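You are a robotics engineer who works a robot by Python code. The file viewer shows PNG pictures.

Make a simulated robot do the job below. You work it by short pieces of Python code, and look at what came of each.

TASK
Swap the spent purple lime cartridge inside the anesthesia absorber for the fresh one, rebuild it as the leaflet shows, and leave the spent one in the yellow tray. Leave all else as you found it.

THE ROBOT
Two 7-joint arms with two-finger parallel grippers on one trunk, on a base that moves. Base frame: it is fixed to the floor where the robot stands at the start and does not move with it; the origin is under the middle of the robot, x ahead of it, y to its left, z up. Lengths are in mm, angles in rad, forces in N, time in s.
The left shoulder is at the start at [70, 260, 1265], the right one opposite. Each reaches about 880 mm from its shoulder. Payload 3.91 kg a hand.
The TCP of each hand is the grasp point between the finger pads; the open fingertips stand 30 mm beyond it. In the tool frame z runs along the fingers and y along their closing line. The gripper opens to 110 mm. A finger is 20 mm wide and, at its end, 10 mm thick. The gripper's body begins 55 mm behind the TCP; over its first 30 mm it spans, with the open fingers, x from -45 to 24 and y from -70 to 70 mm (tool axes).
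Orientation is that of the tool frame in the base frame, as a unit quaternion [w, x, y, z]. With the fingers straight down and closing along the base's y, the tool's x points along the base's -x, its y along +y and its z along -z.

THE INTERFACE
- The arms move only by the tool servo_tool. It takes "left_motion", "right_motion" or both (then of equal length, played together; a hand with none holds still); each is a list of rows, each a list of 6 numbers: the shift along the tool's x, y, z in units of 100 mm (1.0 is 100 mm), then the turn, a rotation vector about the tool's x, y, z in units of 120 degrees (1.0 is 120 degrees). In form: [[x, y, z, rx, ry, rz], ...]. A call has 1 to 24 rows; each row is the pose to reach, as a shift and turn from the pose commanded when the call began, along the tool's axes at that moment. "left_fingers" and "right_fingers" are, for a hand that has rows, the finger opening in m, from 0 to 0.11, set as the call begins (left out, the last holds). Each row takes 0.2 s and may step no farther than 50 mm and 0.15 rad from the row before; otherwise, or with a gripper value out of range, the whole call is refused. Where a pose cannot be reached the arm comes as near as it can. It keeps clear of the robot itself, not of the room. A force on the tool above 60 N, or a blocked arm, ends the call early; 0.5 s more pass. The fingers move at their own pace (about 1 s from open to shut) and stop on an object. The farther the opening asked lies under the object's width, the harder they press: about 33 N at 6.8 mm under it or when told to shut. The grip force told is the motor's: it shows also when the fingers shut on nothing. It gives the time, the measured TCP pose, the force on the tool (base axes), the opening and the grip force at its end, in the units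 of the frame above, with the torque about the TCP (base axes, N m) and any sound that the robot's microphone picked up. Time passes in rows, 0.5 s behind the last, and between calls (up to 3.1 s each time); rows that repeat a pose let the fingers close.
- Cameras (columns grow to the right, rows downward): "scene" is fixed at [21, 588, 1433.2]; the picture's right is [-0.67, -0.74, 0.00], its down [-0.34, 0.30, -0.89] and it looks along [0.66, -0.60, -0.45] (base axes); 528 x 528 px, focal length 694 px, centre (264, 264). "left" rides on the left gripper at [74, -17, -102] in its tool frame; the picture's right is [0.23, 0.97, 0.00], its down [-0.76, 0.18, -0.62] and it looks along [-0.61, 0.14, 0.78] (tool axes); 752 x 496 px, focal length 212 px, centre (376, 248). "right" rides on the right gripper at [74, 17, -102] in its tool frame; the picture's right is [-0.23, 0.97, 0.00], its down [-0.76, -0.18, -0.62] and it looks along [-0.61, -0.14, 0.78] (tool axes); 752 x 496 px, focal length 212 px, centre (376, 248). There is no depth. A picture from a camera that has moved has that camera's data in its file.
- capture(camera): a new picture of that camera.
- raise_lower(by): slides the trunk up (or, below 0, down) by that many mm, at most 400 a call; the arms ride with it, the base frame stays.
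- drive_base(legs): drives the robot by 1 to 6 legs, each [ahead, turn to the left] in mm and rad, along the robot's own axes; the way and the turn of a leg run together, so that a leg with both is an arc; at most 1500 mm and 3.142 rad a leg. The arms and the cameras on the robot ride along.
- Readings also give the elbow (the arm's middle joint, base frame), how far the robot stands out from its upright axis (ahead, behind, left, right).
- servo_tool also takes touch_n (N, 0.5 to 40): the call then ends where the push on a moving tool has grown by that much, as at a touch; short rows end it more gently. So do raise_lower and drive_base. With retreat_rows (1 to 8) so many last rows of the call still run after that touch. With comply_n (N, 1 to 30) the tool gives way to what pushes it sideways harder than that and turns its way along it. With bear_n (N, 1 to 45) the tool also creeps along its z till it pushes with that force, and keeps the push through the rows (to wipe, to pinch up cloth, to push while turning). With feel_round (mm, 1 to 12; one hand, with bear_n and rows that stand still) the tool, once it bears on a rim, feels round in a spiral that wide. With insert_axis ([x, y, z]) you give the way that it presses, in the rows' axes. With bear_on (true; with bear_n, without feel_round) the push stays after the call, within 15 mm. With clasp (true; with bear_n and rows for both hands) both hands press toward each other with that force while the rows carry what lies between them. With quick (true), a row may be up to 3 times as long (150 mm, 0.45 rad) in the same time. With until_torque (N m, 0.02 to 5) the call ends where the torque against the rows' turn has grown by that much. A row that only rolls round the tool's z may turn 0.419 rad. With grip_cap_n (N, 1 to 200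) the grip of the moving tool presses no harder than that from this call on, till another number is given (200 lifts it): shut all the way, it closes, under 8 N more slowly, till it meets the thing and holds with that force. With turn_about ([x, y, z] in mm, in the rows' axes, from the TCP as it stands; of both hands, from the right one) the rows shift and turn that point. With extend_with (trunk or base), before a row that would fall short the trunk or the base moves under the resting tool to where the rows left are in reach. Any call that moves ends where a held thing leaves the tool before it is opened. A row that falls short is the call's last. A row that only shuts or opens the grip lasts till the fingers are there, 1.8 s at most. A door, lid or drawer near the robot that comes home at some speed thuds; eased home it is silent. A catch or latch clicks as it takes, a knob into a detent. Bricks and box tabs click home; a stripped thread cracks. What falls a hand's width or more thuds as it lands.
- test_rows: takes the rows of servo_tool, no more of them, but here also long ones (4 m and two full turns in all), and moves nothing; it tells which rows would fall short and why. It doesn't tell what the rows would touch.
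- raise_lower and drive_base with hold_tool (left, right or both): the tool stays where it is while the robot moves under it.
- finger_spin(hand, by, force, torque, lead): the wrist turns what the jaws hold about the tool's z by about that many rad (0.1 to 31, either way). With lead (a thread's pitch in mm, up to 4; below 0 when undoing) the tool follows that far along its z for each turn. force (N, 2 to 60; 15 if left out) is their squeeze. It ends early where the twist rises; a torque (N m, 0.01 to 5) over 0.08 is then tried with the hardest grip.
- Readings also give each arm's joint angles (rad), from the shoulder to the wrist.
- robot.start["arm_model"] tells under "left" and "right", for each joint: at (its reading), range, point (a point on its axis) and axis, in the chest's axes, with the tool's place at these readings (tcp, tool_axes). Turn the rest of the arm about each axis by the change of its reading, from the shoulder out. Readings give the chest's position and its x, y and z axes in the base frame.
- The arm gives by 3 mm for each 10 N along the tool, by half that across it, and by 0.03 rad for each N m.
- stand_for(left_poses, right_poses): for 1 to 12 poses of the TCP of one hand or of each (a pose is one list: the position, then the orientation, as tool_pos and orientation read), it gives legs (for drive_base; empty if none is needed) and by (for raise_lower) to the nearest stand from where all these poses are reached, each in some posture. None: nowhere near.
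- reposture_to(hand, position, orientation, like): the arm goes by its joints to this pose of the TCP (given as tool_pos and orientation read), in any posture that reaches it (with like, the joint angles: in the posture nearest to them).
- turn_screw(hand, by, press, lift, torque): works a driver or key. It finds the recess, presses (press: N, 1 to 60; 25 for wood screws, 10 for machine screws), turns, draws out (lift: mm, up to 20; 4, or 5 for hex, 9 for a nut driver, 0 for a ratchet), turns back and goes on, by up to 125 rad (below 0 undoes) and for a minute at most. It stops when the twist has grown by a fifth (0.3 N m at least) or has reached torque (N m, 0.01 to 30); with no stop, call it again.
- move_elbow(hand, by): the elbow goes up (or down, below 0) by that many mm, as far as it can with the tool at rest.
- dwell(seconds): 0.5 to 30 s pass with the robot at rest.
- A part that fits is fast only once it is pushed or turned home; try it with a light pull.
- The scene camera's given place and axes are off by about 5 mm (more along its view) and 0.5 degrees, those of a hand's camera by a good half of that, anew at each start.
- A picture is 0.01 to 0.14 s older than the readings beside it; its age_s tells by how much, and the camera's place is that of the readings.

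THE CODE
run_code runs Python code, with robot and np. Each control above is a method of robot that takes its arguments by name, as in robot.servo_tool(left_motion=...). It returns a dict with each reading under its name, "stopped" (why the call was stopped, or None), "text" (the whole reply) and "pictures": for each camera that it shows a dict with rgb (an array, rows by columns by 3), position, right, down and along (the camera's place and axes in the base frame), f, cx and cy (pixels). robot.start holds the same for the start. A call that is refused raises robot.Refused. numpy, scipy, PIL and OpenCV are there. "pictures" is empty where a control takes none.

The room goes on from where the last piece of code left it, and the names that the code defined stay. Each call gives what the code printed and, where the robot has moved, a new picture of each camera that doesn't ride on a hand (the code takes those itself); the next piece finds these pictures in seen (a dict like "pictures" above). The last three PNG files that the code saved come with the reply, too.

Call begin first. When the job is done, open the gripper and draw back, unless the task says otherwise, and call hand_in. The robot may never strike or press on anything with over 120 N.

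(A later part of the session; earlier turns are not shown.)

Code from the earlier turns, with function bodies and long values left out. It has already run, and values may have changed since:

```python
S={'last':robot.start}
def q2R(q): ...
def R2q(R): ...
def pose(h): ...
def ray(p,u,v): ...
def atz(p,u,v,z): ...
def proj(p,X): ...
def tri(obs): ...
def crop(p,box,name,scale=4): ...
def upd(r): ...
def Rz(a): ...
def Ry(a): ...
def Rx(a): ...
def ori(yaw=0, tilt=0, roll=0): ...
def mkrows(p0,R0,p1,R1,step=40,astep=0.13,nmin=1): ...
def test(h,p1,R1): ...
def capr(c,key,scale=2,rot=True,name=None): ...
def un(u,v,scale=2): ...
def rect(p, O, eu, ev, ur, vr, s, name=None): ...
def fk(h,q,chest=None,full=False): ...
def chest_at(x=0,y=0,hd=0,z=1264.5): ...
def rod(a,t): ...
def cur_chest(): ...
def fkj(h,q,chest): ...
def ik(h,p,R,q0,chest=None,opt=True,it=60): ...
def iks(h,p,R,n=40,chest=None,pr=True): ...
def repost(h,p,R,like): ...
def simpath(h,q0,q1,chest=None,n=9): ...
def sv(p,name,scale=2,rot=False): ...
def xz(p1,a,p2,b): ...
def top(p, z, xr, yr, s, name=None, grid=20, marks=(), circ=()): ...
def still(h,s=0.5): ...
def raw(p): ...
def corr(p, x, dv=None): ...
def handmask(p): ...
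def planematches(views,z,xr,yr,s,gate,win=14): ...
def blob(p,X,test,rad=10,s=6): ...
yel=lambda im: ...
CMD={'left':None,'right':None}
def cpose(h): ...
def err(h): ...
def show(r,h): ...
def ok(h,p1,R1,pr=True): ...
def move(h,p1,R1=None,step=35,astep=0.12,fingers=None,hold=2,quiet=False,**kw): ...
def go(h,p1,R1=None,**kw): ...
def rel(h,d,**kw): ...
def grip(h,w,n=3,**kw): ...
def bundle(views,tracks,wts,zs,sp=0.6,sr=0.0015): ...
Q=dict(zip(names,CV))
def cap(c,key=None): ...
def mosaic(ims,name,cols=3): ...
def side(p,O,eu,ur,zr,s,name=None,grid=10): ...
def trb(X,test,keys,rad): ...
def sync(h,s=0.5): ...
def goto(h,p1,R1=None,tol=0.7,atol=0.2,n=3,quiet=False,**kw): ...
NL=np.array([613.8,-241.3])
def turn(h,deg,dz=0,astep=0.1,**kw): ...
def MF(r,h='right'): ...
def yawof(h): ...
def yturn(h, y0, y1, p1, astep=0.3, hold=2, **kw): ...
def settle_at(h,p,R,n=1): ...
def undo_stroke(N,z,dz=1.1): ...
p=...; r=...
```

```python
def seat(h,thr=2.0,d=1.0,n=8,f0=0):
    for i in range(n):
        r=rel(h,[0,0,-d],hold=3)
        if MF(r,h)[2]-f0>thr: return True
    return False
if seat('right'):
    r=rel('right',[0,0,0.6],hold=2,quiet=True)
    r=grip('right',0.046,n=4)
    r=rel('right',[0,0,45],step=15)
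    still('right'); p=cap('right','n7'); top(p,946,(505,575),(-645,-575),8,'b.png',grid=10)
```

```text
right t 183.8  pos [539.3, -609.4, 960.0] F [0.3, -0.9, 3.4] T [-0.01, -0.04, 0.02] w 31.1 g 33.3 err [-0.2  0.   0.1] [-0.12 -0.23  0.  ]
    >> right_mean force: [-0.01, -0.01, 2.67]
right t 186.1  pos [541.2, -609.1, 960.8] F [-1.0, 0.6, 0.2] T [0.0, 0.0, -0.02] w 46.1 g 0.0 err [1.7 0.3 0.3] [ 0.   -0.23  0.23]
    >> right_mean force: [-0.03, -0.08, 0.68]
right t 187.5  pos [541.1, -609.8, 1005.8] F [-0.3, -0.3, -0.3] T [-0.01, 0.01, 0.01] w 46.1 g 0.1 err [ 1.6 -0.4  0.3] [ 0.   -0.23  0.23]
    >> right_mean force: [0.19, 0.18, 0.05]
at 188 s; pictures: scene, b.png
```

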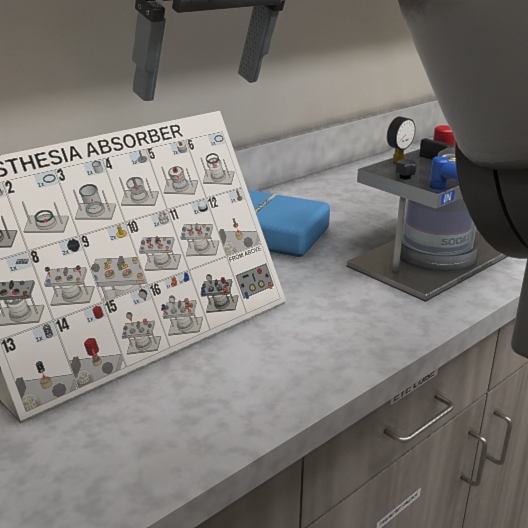

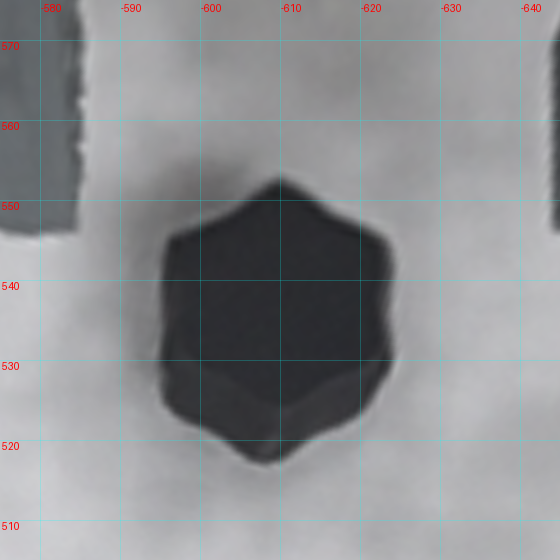

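```python
PK={'R':np.array([538.3,-609.6])}
r=go('right',[545,-610,1215],ori(0))
r=go('right',[600,-500,1215],ori(0)); still('right'); p=cap('right','rod1')
r=go('right',[*NL,1215],ori(0))
r=goto('right',[*NL,1165],ori(0),fingers=0.042,n=2)
print(S['last']['right_joint angles'])
p=cap('right','n8'); sv(p,'a.png',rot=True)
top(p,1117.5,(580,650),(-276,-206),8,'b.png',grid=10,circ=[(*NL,14.5),(*pose('right')[0][:2],1)]);
top(Q['rod1'],1092,(590,640),(-483,-433),12,'c.png',grid=10);
```

```text
right t 190.1  pos [545.3, -612.8, 1215.0] F [0.0, 0.7, 0.0] T [0.01, 0.06, 0.01] w 46.1 g 0.1 err [ 0.3 -2.8  0. ] [-0.23 -0.11  0.11]
    >> right_mean force: [-0.4, 0.0, 0.22]
right t 191.7  pos [600.5, -501.6, 1215.6] F [-0.1, 0.1, 0.0] T [-0.02, -0.01, 0.0] w 46.1 g 0.0 err [ 0.5 -1.6  0.6] [-0.23 -0.11  0.11]
    >> right_mean force: [0.23, 0.17, 0.33]
right t 194.7  pos [612.7, -238.0, 1213.0] F [1.0, -0.2, 0.6] T [-0.03, -0.02, 0.01] w 46.1 g 0.0 err [-1.1  3.3 -2. ] [-0.23 -0.11  0.11]
    >> right_mean force: [-0.34, 0.4, -0.29]
right t 198.0  pos [613.4, -241.7, 1165.2] F [-0.5, -0.5, 0.6] T [-0.03, -0.04, 0.04] w 41.9 g 0.2 err [-0.4 -0.4  0.2] [0.11 0.23 0.11]
    >> right_mean force: [-0.03, 0.03, 0.17]
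[2.065, 0.499, -2.1, 1.775, -1.211, 0.368, 2.794]
at 198 s; pictures: scene, a.png, b.png, c.png
```

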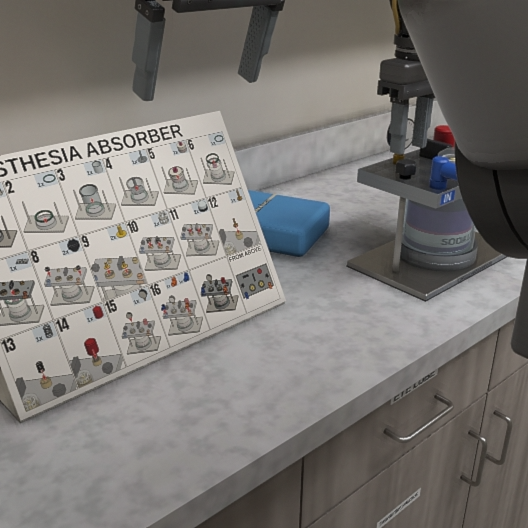

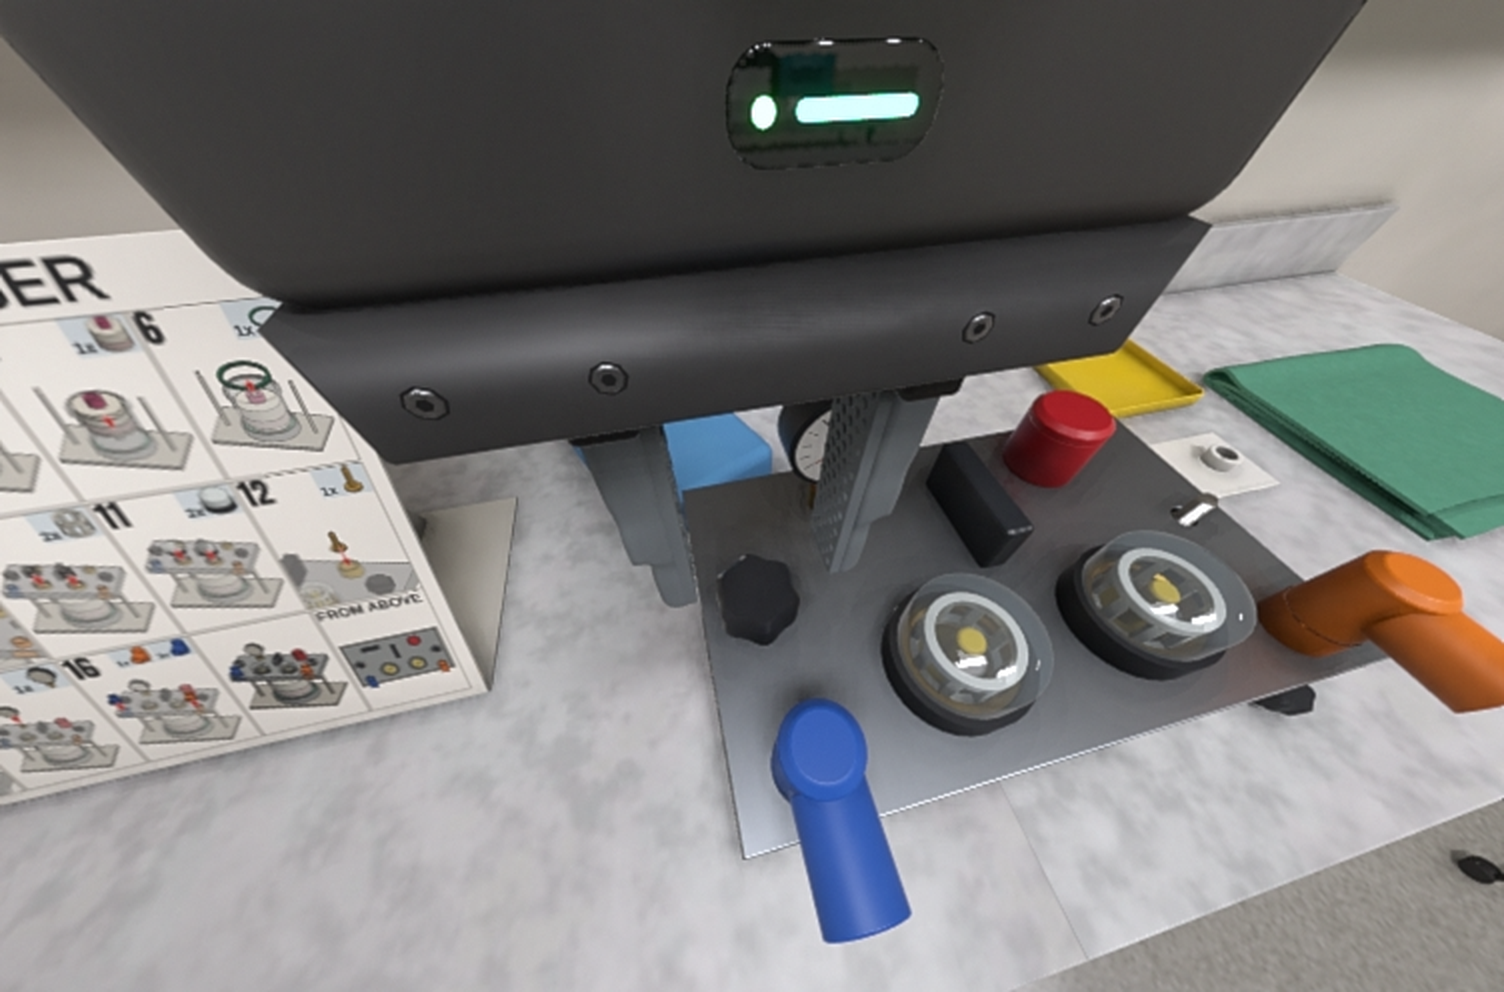

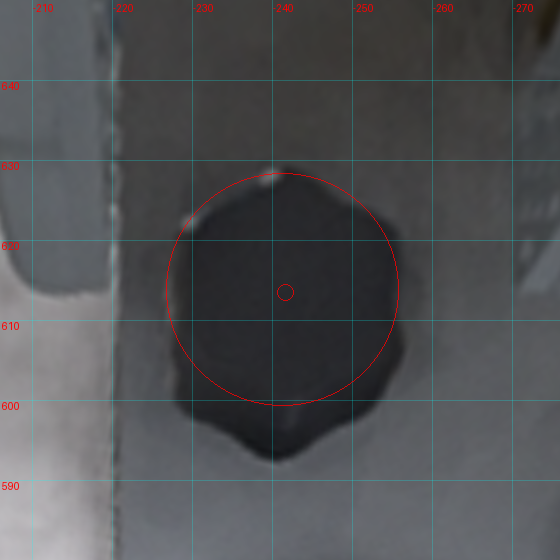

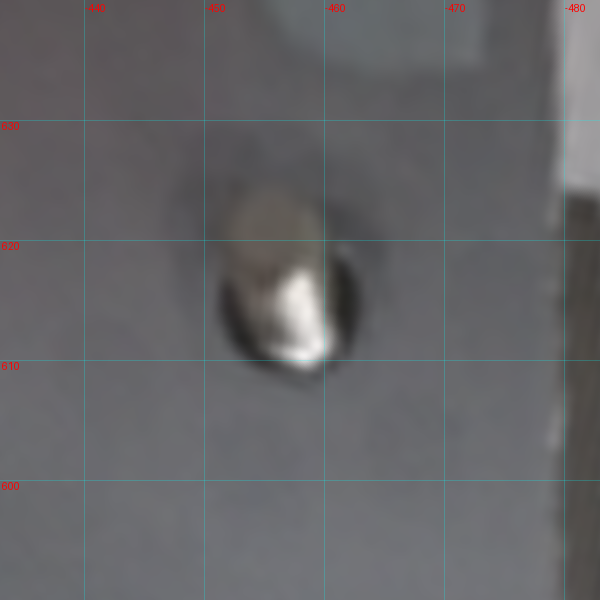

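```python
NL=np.array([613.9,-241.7])
CMD['right']=(np.array([613.4,-241.4,1165.2]),ori(0))
r=go('right',[*NL,1132.0],ori(0),step=8,touch_n=4)
assert not r['stopped']
r=grip('right',0.0,n=5)
r=turn('right',10,until_torque=1.0)
r=yturn('right',10,300,cpose('right')[0]+[0,0,1.0],hold=3,astep=0.26,until_torque=0.6)
p=cap('right'); crop(p,(280,120,480,300),'b.png',4)
```

```text
right t 199.9  pos [613.3, -245.6, 1133.1] F [-0.8, -0.5, 0.2] T [-0.01, 0.01, -0.01] w 41.9 g 0.1 err [-0.6 -3.9  1.1] [0.11 0.23 0.11]
    >> right_mean force: [-0.13, 0.2, 0.07]
right t 201.7  pos [613.9, -243.0, 1132.1] F [-0.9, 3.1, -0.6] T [0.08, 0.01, 0.04] w 31.1 g 32.8 err [ 0.  -1.3  0.1] [0.23 0.23 0.23]
    >> right_mean force: [-0.32, 2.38, 0.02]
right t 202.6  pos [613.8, -243.0, 1132.1] F [-0.7, 3.3, 0.6] T [0.07, 0.02, -0.01] w 31.1 g 32.9 err [-0.1 -1.3  0.1] [ 0.12 -0.1   0.1 ]
    >> right_mean force: [-0.6, 3.44, -0.02]
right t 207.3  pos [614.0, -241.3, 1134.0] F [-1.4, 4.6, -0.2] T [0.05, 0.0, -0.04] w 31.1 g 32.9 err [0.1 0.4 1. ] [0.16 0.04 0.16]
    >> right_mean force: [-0.77, 4.25, -0.09]
at 207 s; pictures: scene, b.png
```

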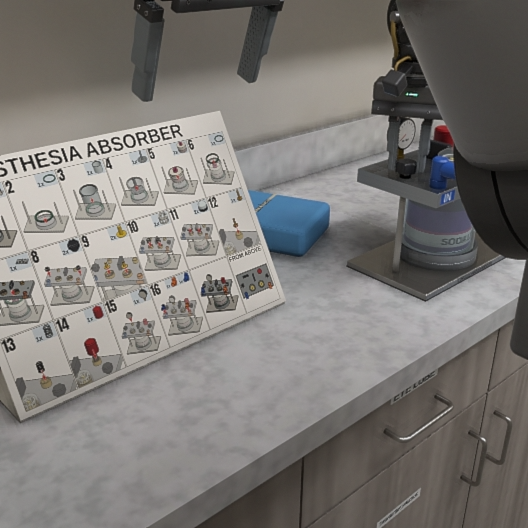

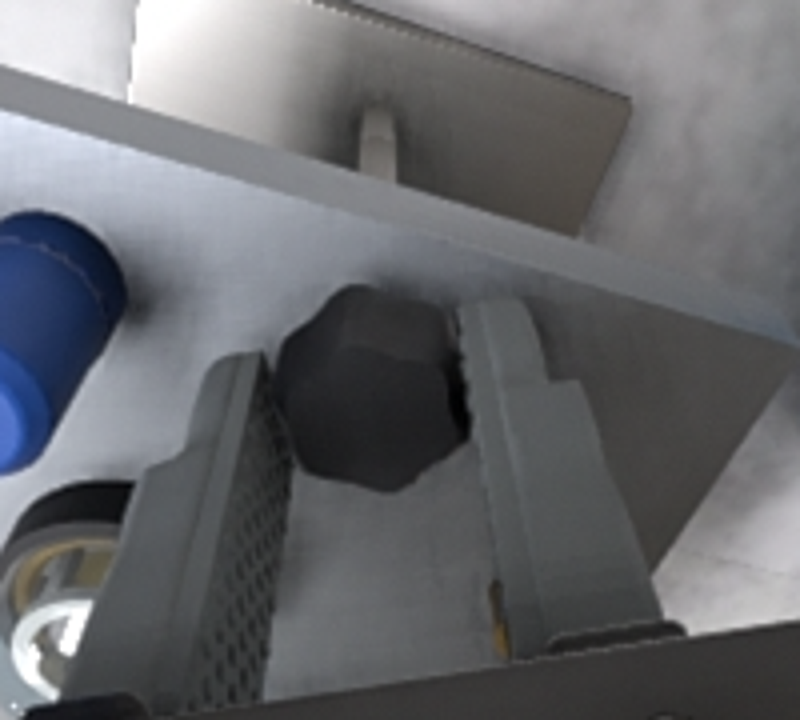

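```python
def undo_stroke(N,z,y0,dz=1.1):
    r=grip('right',0.040,n=3,quiet=True)
    r=yturn('right',y0+300,y0,cpose('right')[0],hold=3,astep=0.35)
    for i in range(2):
        CMD['right']=(pose('right')[0],ori(y0))
        if np.linalg.norm(pose('right')[0]-[*N,z])>1.0: r=move('right',[*N,z],ori(y0),quiet=True,hold=3)
    r=grip('right',0.0,n=4)
    r=yturn('right',y0,y0+300,cpose('right')[0]+[0,0,dz],hold=3,astep=0.26,until_torque=0.6)
    if r['stopped']: return None
    r=rel('right',[0,0,3],hold=3)
    return MF(r)[2]
z=1133.0; tot=300
for k in range(4):
    fz=undo_stroke(NL,z,0); tot+=300; print('== total',tot,'fz',fz)
    if fz is None or fz>-1.8: break
    r=rel('right',[0,0,-3],quiet=True); z+=1.1
p=cap('right'); crop(p,(280,120,480,300),'b.png',4)
```

```text
right t 212.8  pos [614.4, -244.1, 1133.8] F [-0.3, 0.9, -0.5] T [0.0, 0.01, 0.0] w 40.1 g 0.1 err [ 0.5 -2.4  0.8] [-0.11 -0.11  0.11]
    >> right_mean force: [-0.18, 0.13, -0.18]
right t 216.2  pos [614.8, -240.7, 1133.6] F [-0.1, 1.2, 0.5] T [0.01, 0.02, 0.01] w 31.2 g 32.7 err [0.9 1.  0.6] [ 0.   -0.11  0.34]
    >> right_mean force: [-0.05, 0.63, 0.09]
right t 221.1  pos [612.8, -242.6, 1135.2] F [0.0, 1.1, -0.2] T [0.02, -0.04, 0.04] w 31.2 g 33.0 err [-1.1 -0.9  1.1] [0.11 0.2  0.25]
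    >> right_mean force: [-0.49, -0.09, 0.53]
right t 222.0  pos [612.8, -242.6, 1135.3] F [-2.0, 1.1, -8.5] T [0.03, -0.08, 0.01] w 31.2 g 33.0 err [-1.1 -0.9 -1.8] [0.11 0.2  0.1 ]
    >> right_mean force: [-1.94, 1.71, -7.53]
== total 600 fz -7.53
right t 227.6  pos [613.1, -241.8, 1135.3] F [0.1, 1.0, -0.3] T [0.03, -0.01, 0.0] w 39.7 g 0.2 err [-0.8 -0.1  1.2] [ 0.   -0.11  0.11]
    >> right_mean force: [-0.11, 0.11, 0.28]
right t 230.8  pos [613.2, -242.6, 1133.5] F [0.8, -1.9, 0.8] T [-0.08, -0.01, -0.02] w 31.0 g 32.9 err [-0.7 -0.9 -0.6] [-0.11 -0.11  0.23]
    >> right_mean force: [0.38, -1.43, 0.59]
right t 235.7  pos [613.2, -242.1, 1135.9] F [0.8, -1.7, -1.7] T [-0.01, 0.01, 0.06] w 31.0 g 33.0 err [-0.7 -0.4  0.7] [-0.04  0.16  0.16]
    >> right_mean force: [1.73, -1.18, -1.86]
right t 236.6  pos [613.2, -242.2, 1135.9] F [0.2, -0.9, -7.9] T [-0.02, 0.01, 0.01] w 31.0 g 32.9 err [-0.7 -0.5 -2.3] [0.02 0.26 0.16]
    >> right_mean force: [0.42, -0.79, -7.31]
== total 900 fz -7.31
right t 242.7  pos [613.2, -241.1, 1135.8] F [-0.4, 0.3, 0.3] T [0.01, 0.02, 0.01] w 40.2 g 0.0 err [-0.7  0.6  0.6] [0.23 0.11 0.  ]
    >> right_mean force: [0.15, 0.36, 0.26]
right t 245.9  pos [615.3, -242.6, 1135.4] F [0.3, 0.7, 0.1] T [0.06, 0.01, 0.05] w 31.0 g 33.2 err [ 1.4 -0.9  0.2] [0.34 0.11 0.11]
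    >> right_mean force: [0.14, 0.62, 0.29]
right t 250.8  pos [614.5, -243.4, 1136.7] F [-0.1, -2.9, 1.2] T [-0.01, 0.04, -0.03] w 31.0 g 32.7 err [ 0.6 -1.7  0.4] [ 0.04 -0.16  0.1 ]
    >> right_mean force: [-0.15, -2.41, 0.69]
right t 251.7  pos [614.6, -243.4, 1136.7] F [-3.7, -0.3, -7.0] T [0.03, -0.05, 0.03] w 31.0 g 33.1 err [ 0.7 -1.7 -2.6] [ 0.04 -0.16  0.1 ]
    >> right_mean force: [-2.71, -0.48, -6.88]
== total 1200 fz -6.88
right t 257.5  pos [614.6, -243.1, 1135.9] F [0.2, -0.4, 0.2] T [0.04, 0.02, 0.01] w 40.2 g 0.0 err [ 0.7 -1.4 -0.4] [-0.11 -0.11  0.  ]
    >> right_mean force: [0.02, 0.24, -0.1]
right t 260.9  pos [613.6, -240.8, 1136.8] F [0.8, -0.4, 0.4] T [-0.02, -0.02, 0.02] w 31.1 g 32.9 err [-0.3  0.9  0.5] [-0.11 -0.11  0.11]
    >> right_mean force: [-0.04, -0.55, 0.48]
right t 265.8  pos [613.4, -241.2, 1136.0] F [0.0, -0.8, 0.1] T [-0.02, 0.02, 0.04] w 31.1 g 32.7 err [-0.5  0.5 -1.4] [ 0.26 -0.02  0.25]
    >> right_mean force: [-0.7, -0.06, 0.38]
right t 266.7  pos [614.4, -241.8, 1140.1] F [-0.4, -0.3, 0.1] T [-0.03, -0.01, 0.02] w 31.1 g 32.5 err [ 0.5 -0.1 -0.3] [ 0.26 -0.02 -0.  ]
    >> right_mean force: [-0.59, 0.21, -0.13]
== total 1500 fz -0.13
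at 267 s; pictures: scene, b.png
```

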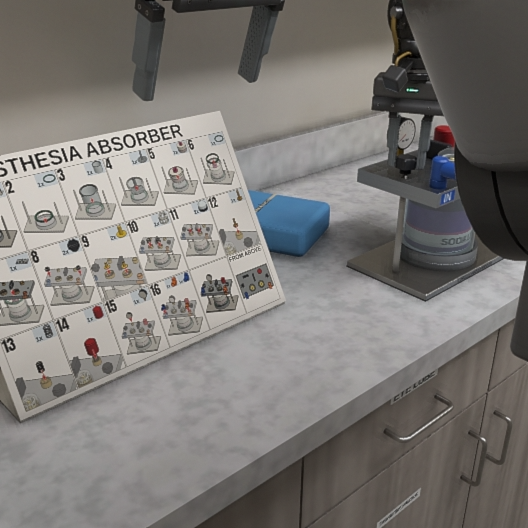

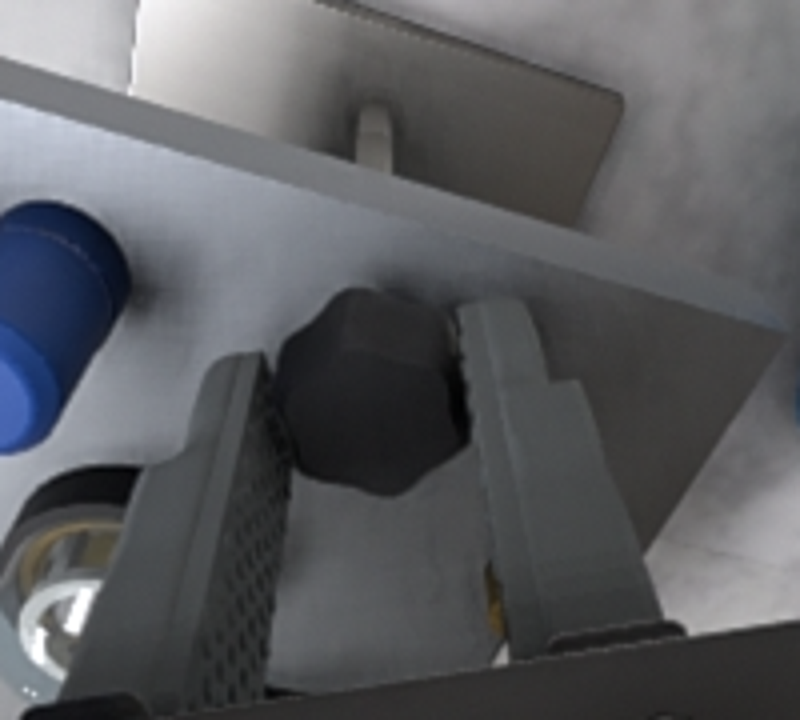

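```python
r=rel('right',[0,0,25],step=3,touch_n=5); assert not r['stopped']
r=rel('right',[0,0,55])
r=yturn('right',300,0,cpose('right')[0],astep=0.25)
r=go('right',[610,-610,1220],ori(0))
r=goto('right',[615,-610,972],ori(0),n=2)
r=move('right',[615,-610,950],ori(0),step=1.5,touch_n=2.5)
if seat('right'):
    r=rel('right',[0,0,0.6],hold=2,quiet=True)
    r=grip('right',0.046,n=4)
    r=rel('right',[0,0,45],step=15)
    still('right'); p=cap('right','n9'); top(p,946,(505,650),(-645,-575),6,'b.png',grid=10)
```

```text
right t 269.1  pos [614.3, -242.3, 1165.0] F [0.2, -0.3, 0.0] T [0.0, -0.01, 0.03] w 31.1 g 32.5 err [ 0.4 -0.6 -0.4] [ 0.26 -0.02 -0.  ]
    >> right_mean force: [-0.42, 0.11, -0.14]
right t 270.2  pos [615.4, -240.5, 1219.4] F [0.5, 0.0, -0.8] T [0.01, 0.03, -0.02] w 31.1 g 33.1 err [ 1.5  1.2 -1. ] [ 0.31  0.08 -0.  ]
    >> right_mean force: [-0.39, -0.41, -0.18]
right t 275.1  pos [615.3, -242.2, 1219.5] F [0.1, -0.1, -0.2] T [-0.03, -0.01, -0.01] w 31.1 g 32.8 err [ 1.4 -0.5 -0.9] [-0.    0.11  0.34]
    >> right_mean force: [0.43, 0.04, -0.23]
right t 278.2  pos [611.4, -610.3, 1217.1] F [-0.8, -0.5, -0.1] T [0.02, 0.0, 0.01] w 31.1 g 33.0 err [ 1.4 -0.3 -2.9] [-0.    0.11  0.34]
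    >> right_mean force: [0.26, -0.46, -0.22]
right t 282.8  pos [615.9, -610.6, 971.8] F [1.3, -0.3, -0.3] T [0.0, -0.01, 0.02] w 31.1 g 33.0 err [ 0.9 -0.6 -0.2] [ 0.   -0.23 -0.23]
    >> right_mean force: [-0.23, 0.13, -0.2]
right t 285.4 STOP: stopped in row 10 (right hand): the force on the tool changed by as much as was asked; the commanded pose now  pos [614.3, -611.4, 959.9] F [0.0, 0.6, 1.0] T [-0.01, 0.01, 0.02] w 31.1 g 33.0 
right t 286.8  pos [614.1, -611.6, 959.9] F [0.8, 1.2, 3.0] T [0.02, 0.02, 0.01] w 31.1 g 33.0 err [-0.2 -0.2  1. ] [-0.   -0.23  0.11]
    >> right_mean force: [0.53, 1.11, 2.79]
right t 288.9  pos [613.7, -611.8, 959.2] F [-0.4, -0.4, 0.1] T [-0.01, -0.01, 0.02] w 45.7 g 0.1 err [-0.6 -0.4 -0.3] [0. 0. 0.]
    >> right_mean force: [0.39, -0.2, 0.06]
right t 290.1  pos [614.6, -610.8, 1003.9] F [0.1, 0.4, 0.7] T [-0.04, 0.0, 0.01] w 45.7 g 0.0 err [ 0.3  0.6 -0.6] [0. 0. 0.]
    >> right_mean force: [0.09, -0.28, 0.39]
at 291 s; pictures: scene, b.png
```

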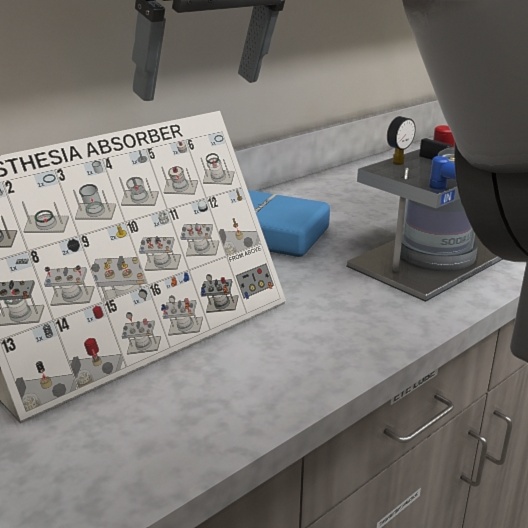

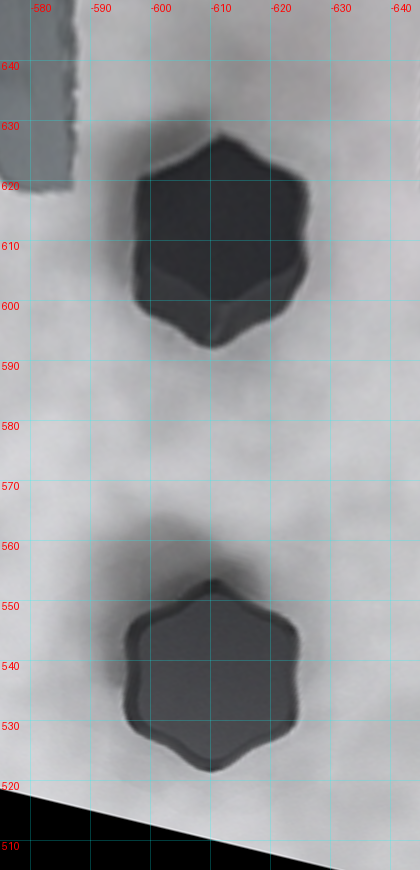

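```python
PK['L']=np.array([613.5,-611.5])
r=go('right',[590,-620,1070],ori(0))
r=go('right',[580,-600,1060],ori(70,0),fingers=0.11)
for yy,tt in ((70,45),(60,40),(50,35)):
    if ok('right',[570,-570,1020],ori(yy,tt)):
        r=go('right',[570,-570,1020],ori(yy,tt)); still('right'); p=cap('right','u0'); sv(p,'a.png',rot=True); break
```

```text
right t 291.9  pos [590.6, -620.6, 1068.1] F [-0.7, 0.3, 0.1] T [0.0, 0.02, 0.04] w 45.7 g 0.2 err [ 0.6 -0.6 -1.9] [0.   0.46 0.23]
    >> right_mean force: [-0.24, -0.03, 0.33]
right t 294.6  pos [580.4, -599.2, 1060.0] F [-0.2, 0.7, -0.4] T [-0.03, 0.0, 0.01] w 110.0 g 0.0 err [0.4 0.8 0. ] [-0.01  0.41  0.46]
    >> right_mean force: [-0.02, -0.54, 0.34]
right t 296.7  pos [570.2, -568.3, 1021.6] F [1.1, -0.4, -0.1] T [-0.01, 0.01, 0.0] w 110.0 g 0.0 err [0.2 1.7 1.6] [-0.09  0.16  0.49]
    >> right_mean force: [0.2, -0.01, 0.25]
at 297 s; pictures: scene, a.png
```

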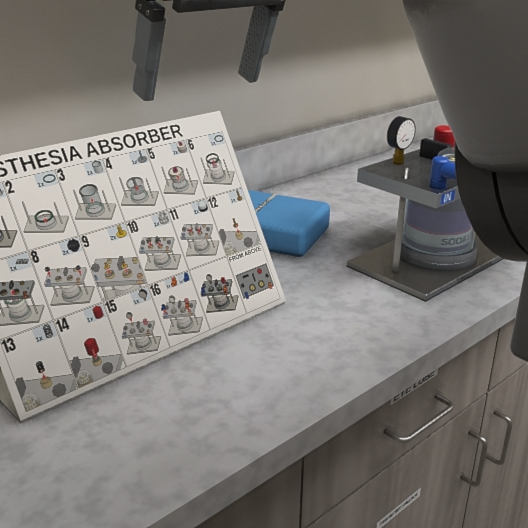

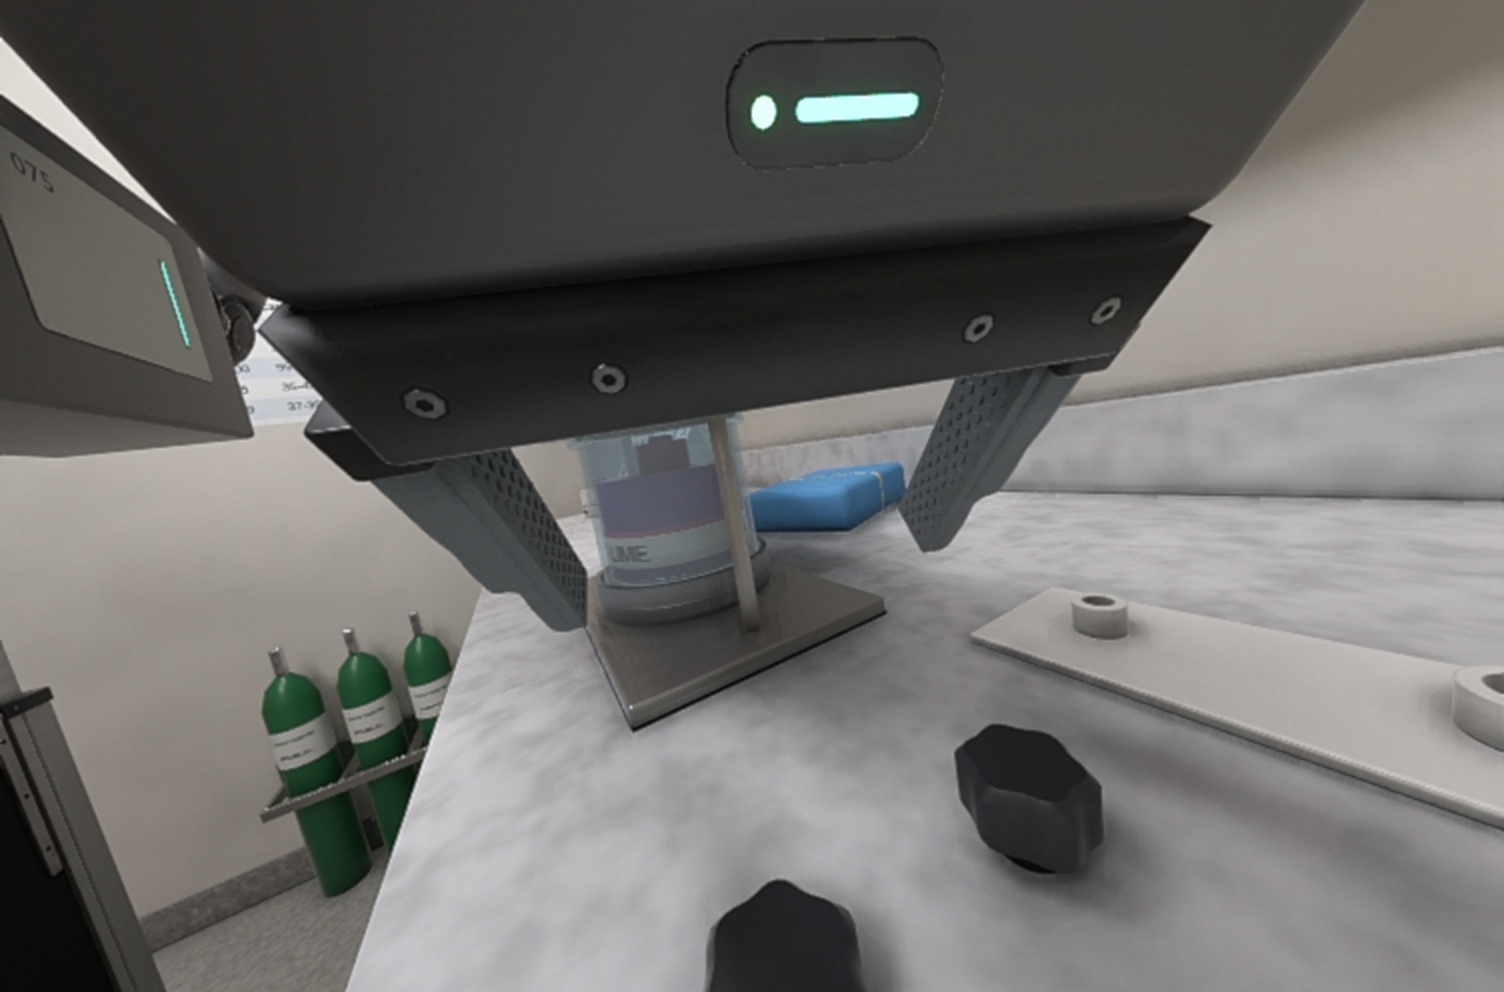

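```python
r=go('right',[565,-550,1050],ori(70,58)); still('right'); p=cap('right','u1'); sv(p,'a.png',rot=True)
c=np.array(p['position']); d=np.array([614,-349.7,0])-c; d[2]=0; d/=np.linalg.norm(d); eu=np.array([d[1],-d[0],0])
side(p,[614,-349.7],eu,(-110,110),(910,1120),5,'b.png'); print(c)
```

```text
right t 298.3  pos [565.9, -550.3, 1049.7] F [0.2, -0.1, 0.0] T [0.01, 0.0, 0.02] w 110.0 g 0.0 err [ 0.9 -0.3 -0.3] [0.08 0.1  0.32]
    >> right_mean force: [0.33, 0.12, -0.04]
[ 507.504 -656.567 1042.796]
at 299 s; pictures: scene, a.png, b.png
```

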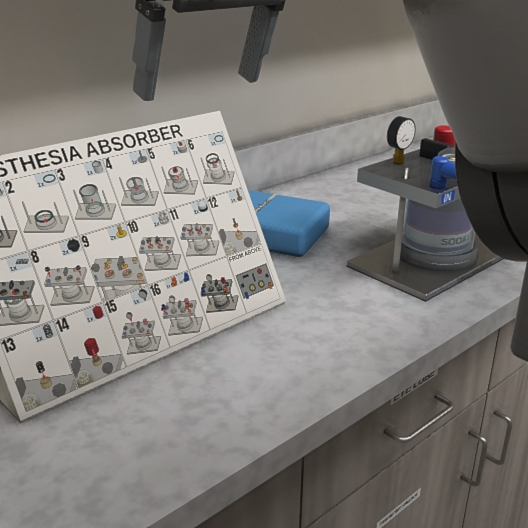

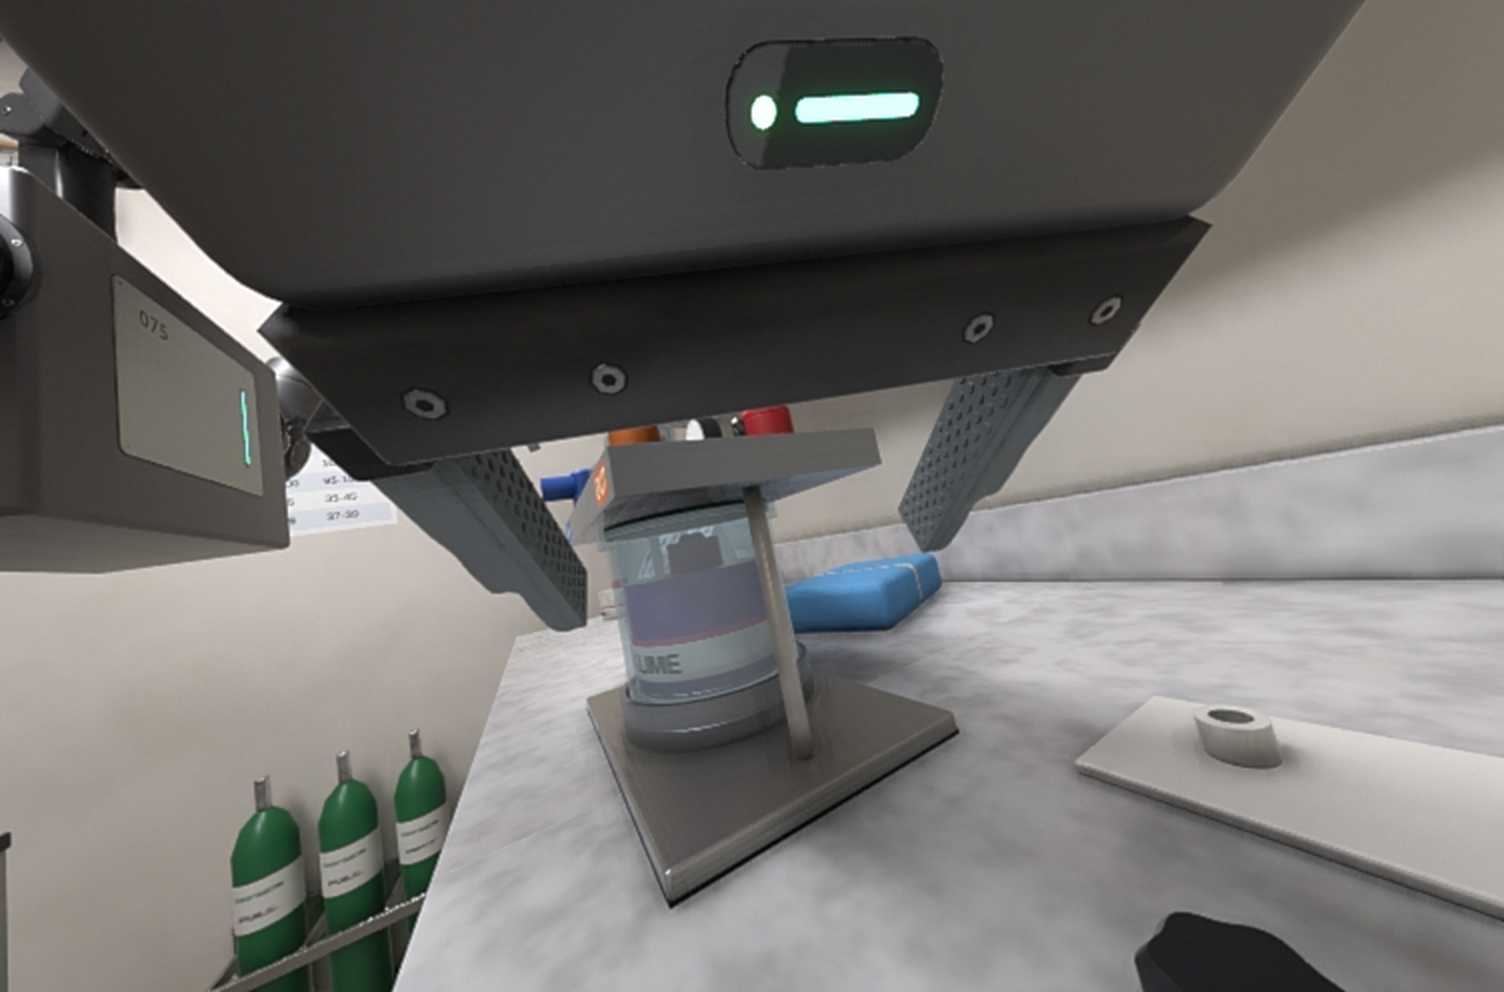

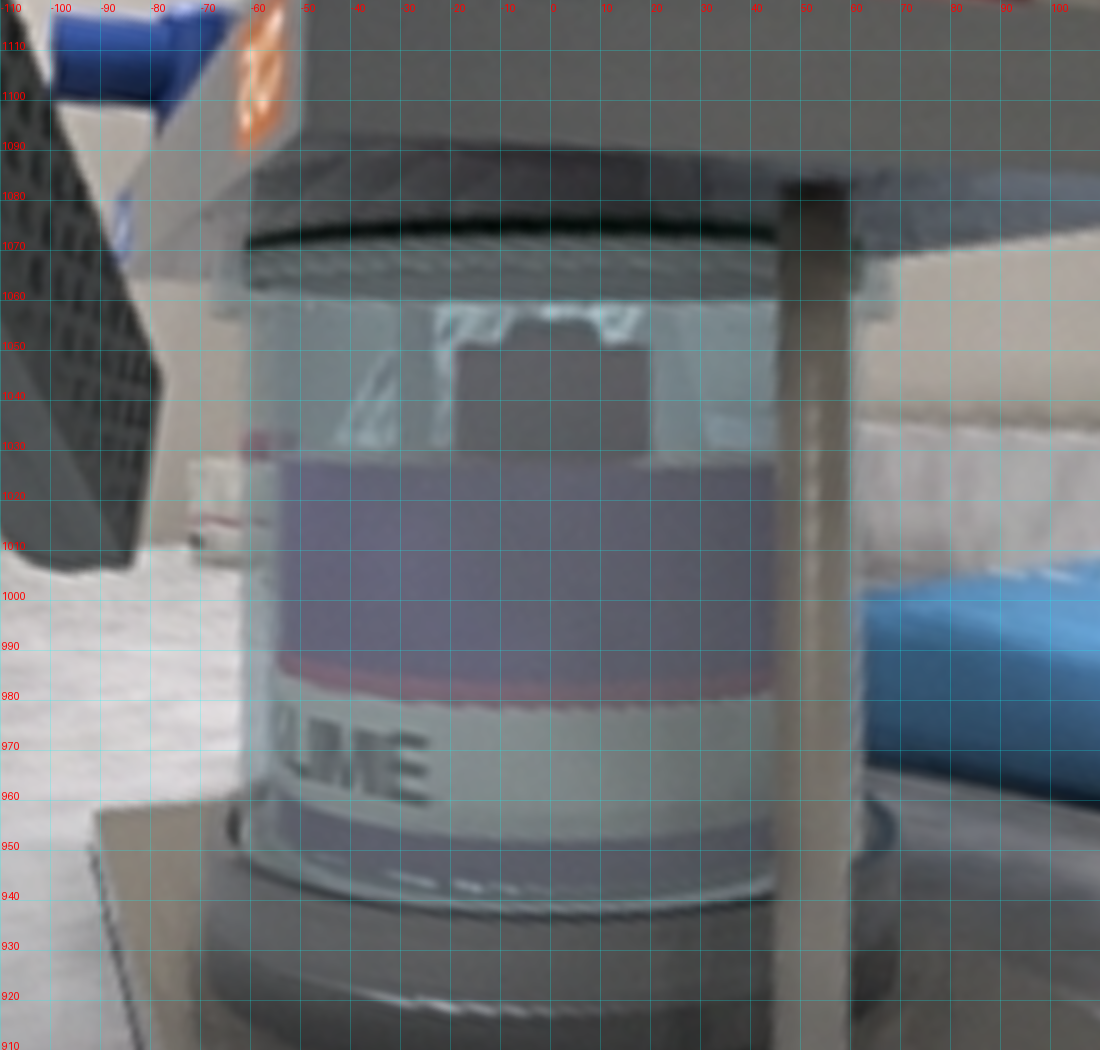

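```python
r=go('right',[570,-600,1100],ori(70,0))
r=go('right',[580,-580,1220],ori(90,0))
r=go('right',[622,-350,1220],ori(180,0),fingers=0.04)
for pp in ([573,-40,1220],[573,-40,972]):
    q,e,mg=ik('right',np.array(pp,float),ori(180),S['last']['right_joint angles']); print(pp,q,e,mg,fkj('right',q,cur_chest())[3][3])
print(ok('right',[573,-40,1220],ori(180)),ok('right',[573,-40,972],ori(180)))
r=goto('right',[622,-349.8,1170],ori(180),n=2)
p=cap('right','h0'); sv(p,'a.png')
top(p,1121,(590,680),(-390,-310),8,'b.png',grid=10,circ=[(*pose('right')[0][:2],1)]);
for k in ('c3','c4','c5','c6','c1','d4'):
    pass
mosaic([top(Q[k],920,(440,760),(-250,100),2,grid=50) for k in ('d2','c3')],'c.png',2)
```

```text
right t 301.4  pos [570.9, -601.9, 1099.9] F [0.9, 0.5, 0.2] T [0.04, 0.02, 0.02] w 110.0 g 0.0 err [ 0.9 -1.9 -0.1] [0.06 0.32 0.21]
    >> right_mean force: [0.05, -0.39, -0.33]
right t 303.0  pos [580.3, -580.6, 1220.2] F [0.5, -0.3, -0.2] T [0.0, 0.02, 0.01] w 110.0 g 0.0 err [ 0.3 -0.6  0.2] [0.16 0.   0.4 ]
    >> right_mean force: [0.11, 0.39, 0.1]
right t 306.5  pos [621.9, -350.8, 1220.1] F [0.0, 0.3, 0.4] T [0.0, -0.02, -0.04] w 39.4 g 0.0 err [-0.1 -0.8  0.1] [-0.34  0.34  0.46]
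    >> right_mean force: [0.16, 0.14, 0.06]
[573, -40, 1220] [ 2.227  0.043 -2.073  1.718 -1.01   0.583  0.103] 8.497756078653171e-07 0.44453357888164863 [ 457.386 -249.531 1560.603]
[573, -40, 972] [ 1.639  0.02  -2.089  1.578 -1.054  0.065 -0.014] 1.599687142217477e-06 0.4122253685268946 [ 526.841 -241.144 1351.779]
True True
right t 309.9  pos [622.3, -348.7, 1169.9] F [-0.1, 0.1, 0.6] T [0.05, -0.03, 0.0] w 39.4 g 0.0 err [ 0.3  1.1 -0.1] [ 0.11 -0.   -0.23]
    >> right_mean force: [0.36, -0.13, 0.28]
at 310 s; pictures: scene, a.png, b.png, c.png
```

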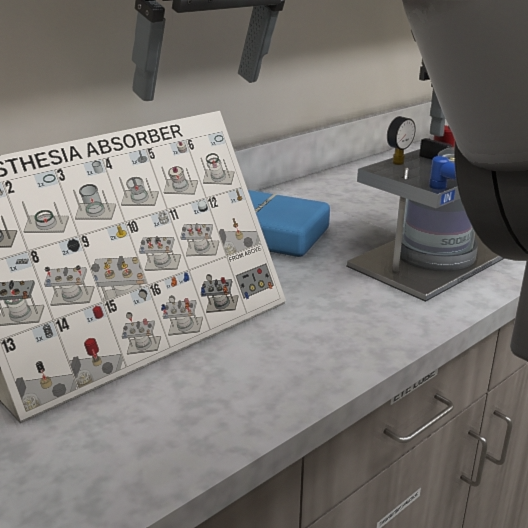

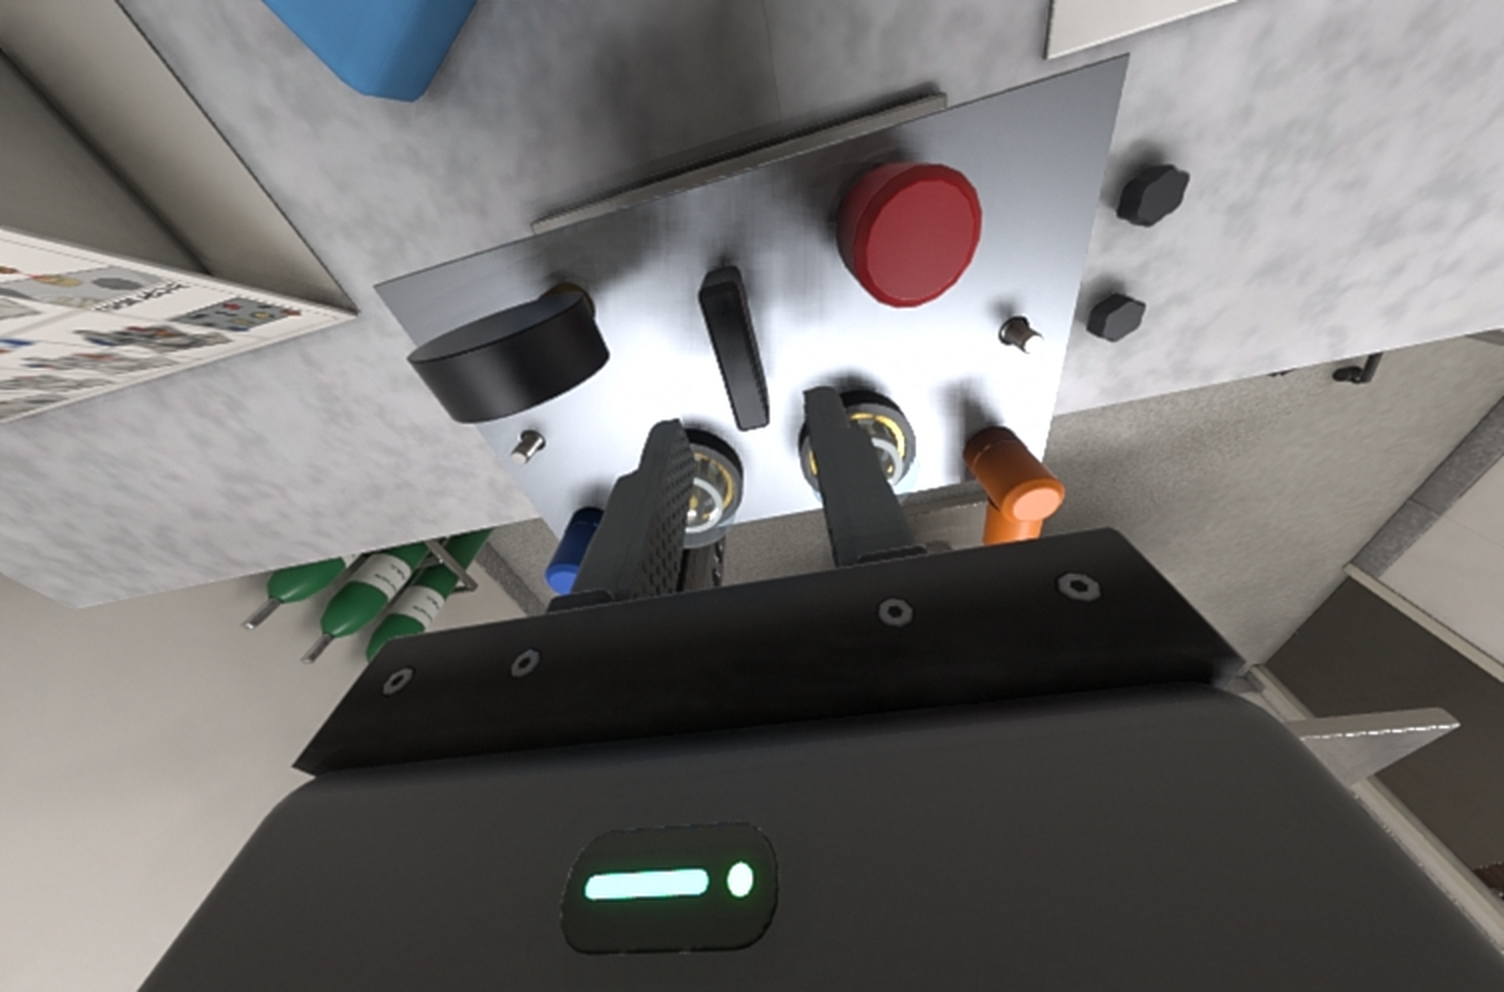

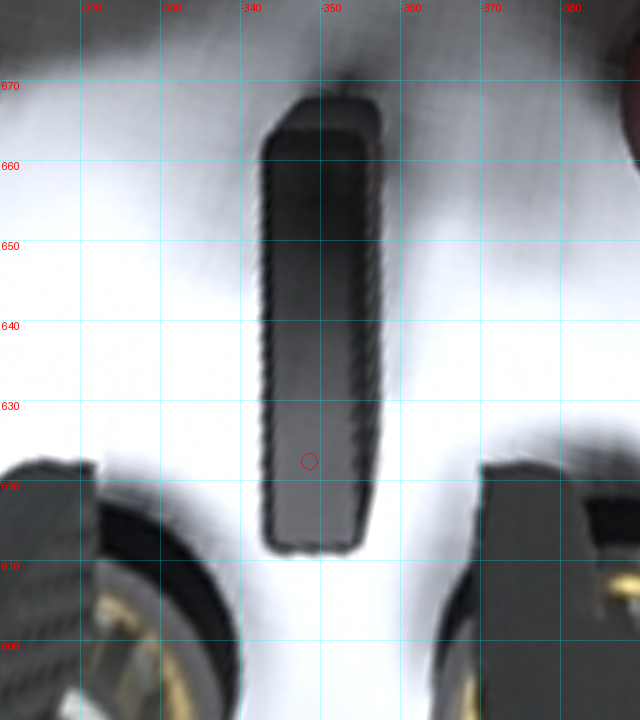

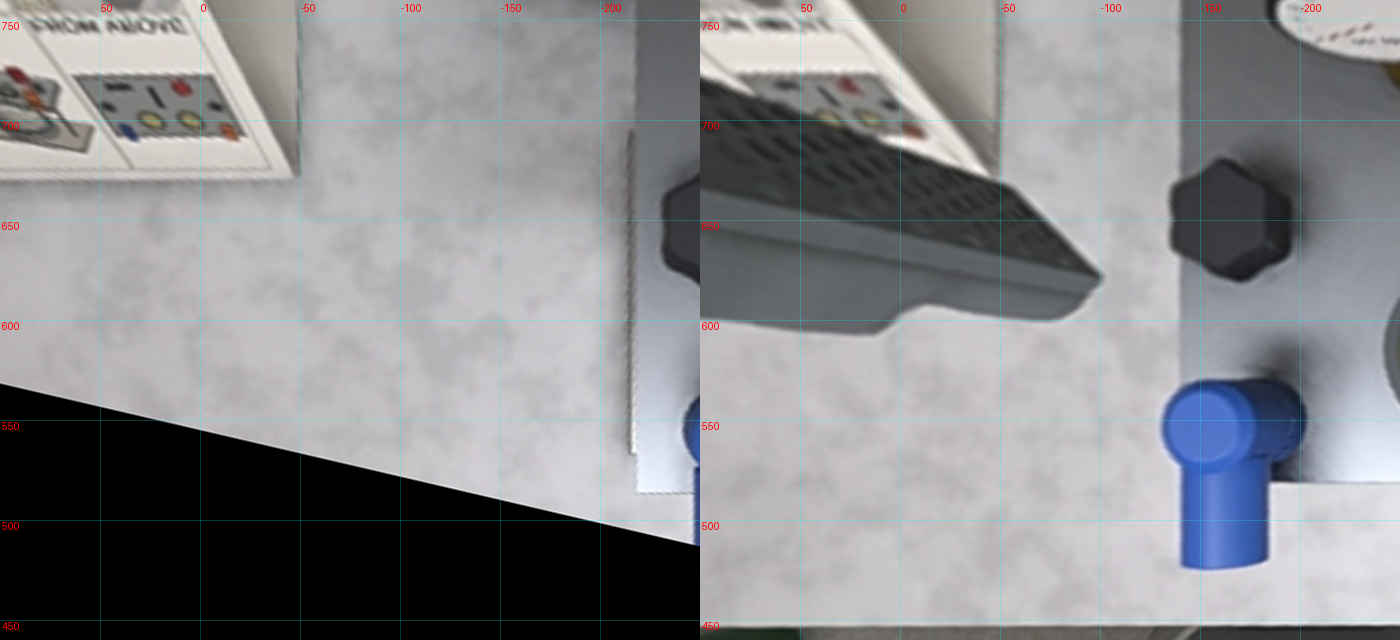

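```python
CMD['right']=(np.array([622.3,-348.9,1170]),ori(180))
r=go('right',[622,-349.6,1140],ori(180),step=8,touch_n=4,fingers=0.034); assert not r['stopped']
CMD['right']=None
r=go('right',[622,-349.6,1125.5],ori(180),step=4,touch_n=4); assert not r['stopped']
r=grip('right',0.0,n=6)
p=cap('right','h1'); sv(p,'a.png'); HG=pose('right'); print(HG)
for i in range(4):
    r=rel('right',[0,0,2],hold=3)
    if abs(MF(r)[2])>30: break
p=cap('right','h2'); sv(p,'b.png')
```

```text
right t 311.7  pos [622.2, -350.7, 1142.3] F [0.3, -0.3, -0.2] T [0.03, 0.03, 0.02] w 33.8 g 0.1 err [ 0.2 -1.1  2.3] [-0.   -0.11  0.23]
    >> right_mean force: [-0.01, 0.17, -0.38]
right t 313.8  pos [621.8, -349.6, 1125.4] F [-0.5, -0.2, 0.4] T [0.0, 0.01, 0.02] w 33.8 g 0.1 err [-0.2  0.  -0.1] [-0.   -0.11 -0.23]
    >> right_mean force: [-0.06, 0.06, -0.17]
right t 315.8  pos [622.0, -349.5, 1125.2] F [0.9, 0.5, -0.4] T [-0.03, -0.01, 0.15] w 14.1 g 32.6 err [ 0.   0.1 -0.3] [-0.   -0.11  0.11]
    >> right_mean force: [0.06, 0.3, 0.1]
(array([ 622. , -349.5, 1125.2]), array([[ 1.   ,  0.002,  0.002],
       [ 0.002, -1.   ,  0.   ],
       [ 0.002,  0.   , -1.   ]]))
right t 316.7  pos [622.0, -349.5, 1125.2] F [-1.6, 0.9, -5.0] T [-0.08, -0.07, 0.12] w 14.1 g 33.5 err [ 0.   0.1 -2.3] [-0.   -0.11  0.  ]
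    >> right_mean force: [-1.25, 1.5, -4.98]
right t 317.6  pos [622.2, -349.6, 1125.2] F [-3.3, 2.0, -8.1] T [-0.04, 0.0, 0.09] w 14.1 g 32.8 err [ 0.2  0.  -4.3] [-0.   -0.11 -0.11]
    >> right_mean force: [-1.96, 1.71, -8.03]
right t 318.5  pos [622.1, -350.5, 1125.4] F [-3.2, 1.8, -11.3] T [0.01, -0.05, 0.1] w 14.1 g 32.9 err [ 0.1 -0.9 -6.1] [0.11 0.11 0.11]
    >> right_mean force: [-2.08, 1.77, -11.9]
right t 319.4  pos [621.9, -350.4, 1125.7] F [-1.0, 0.9, -14.4] T [-0.02, -0.04, 0.14] w 14.1 g 32.6 err [-0.1 -0.8 -7.8] [0.   0.11 0.  ]
    >> right_mean force: [-1.51, 1.94, -14.39]
at 319 s; pictures: scene, a.png, b.png
```

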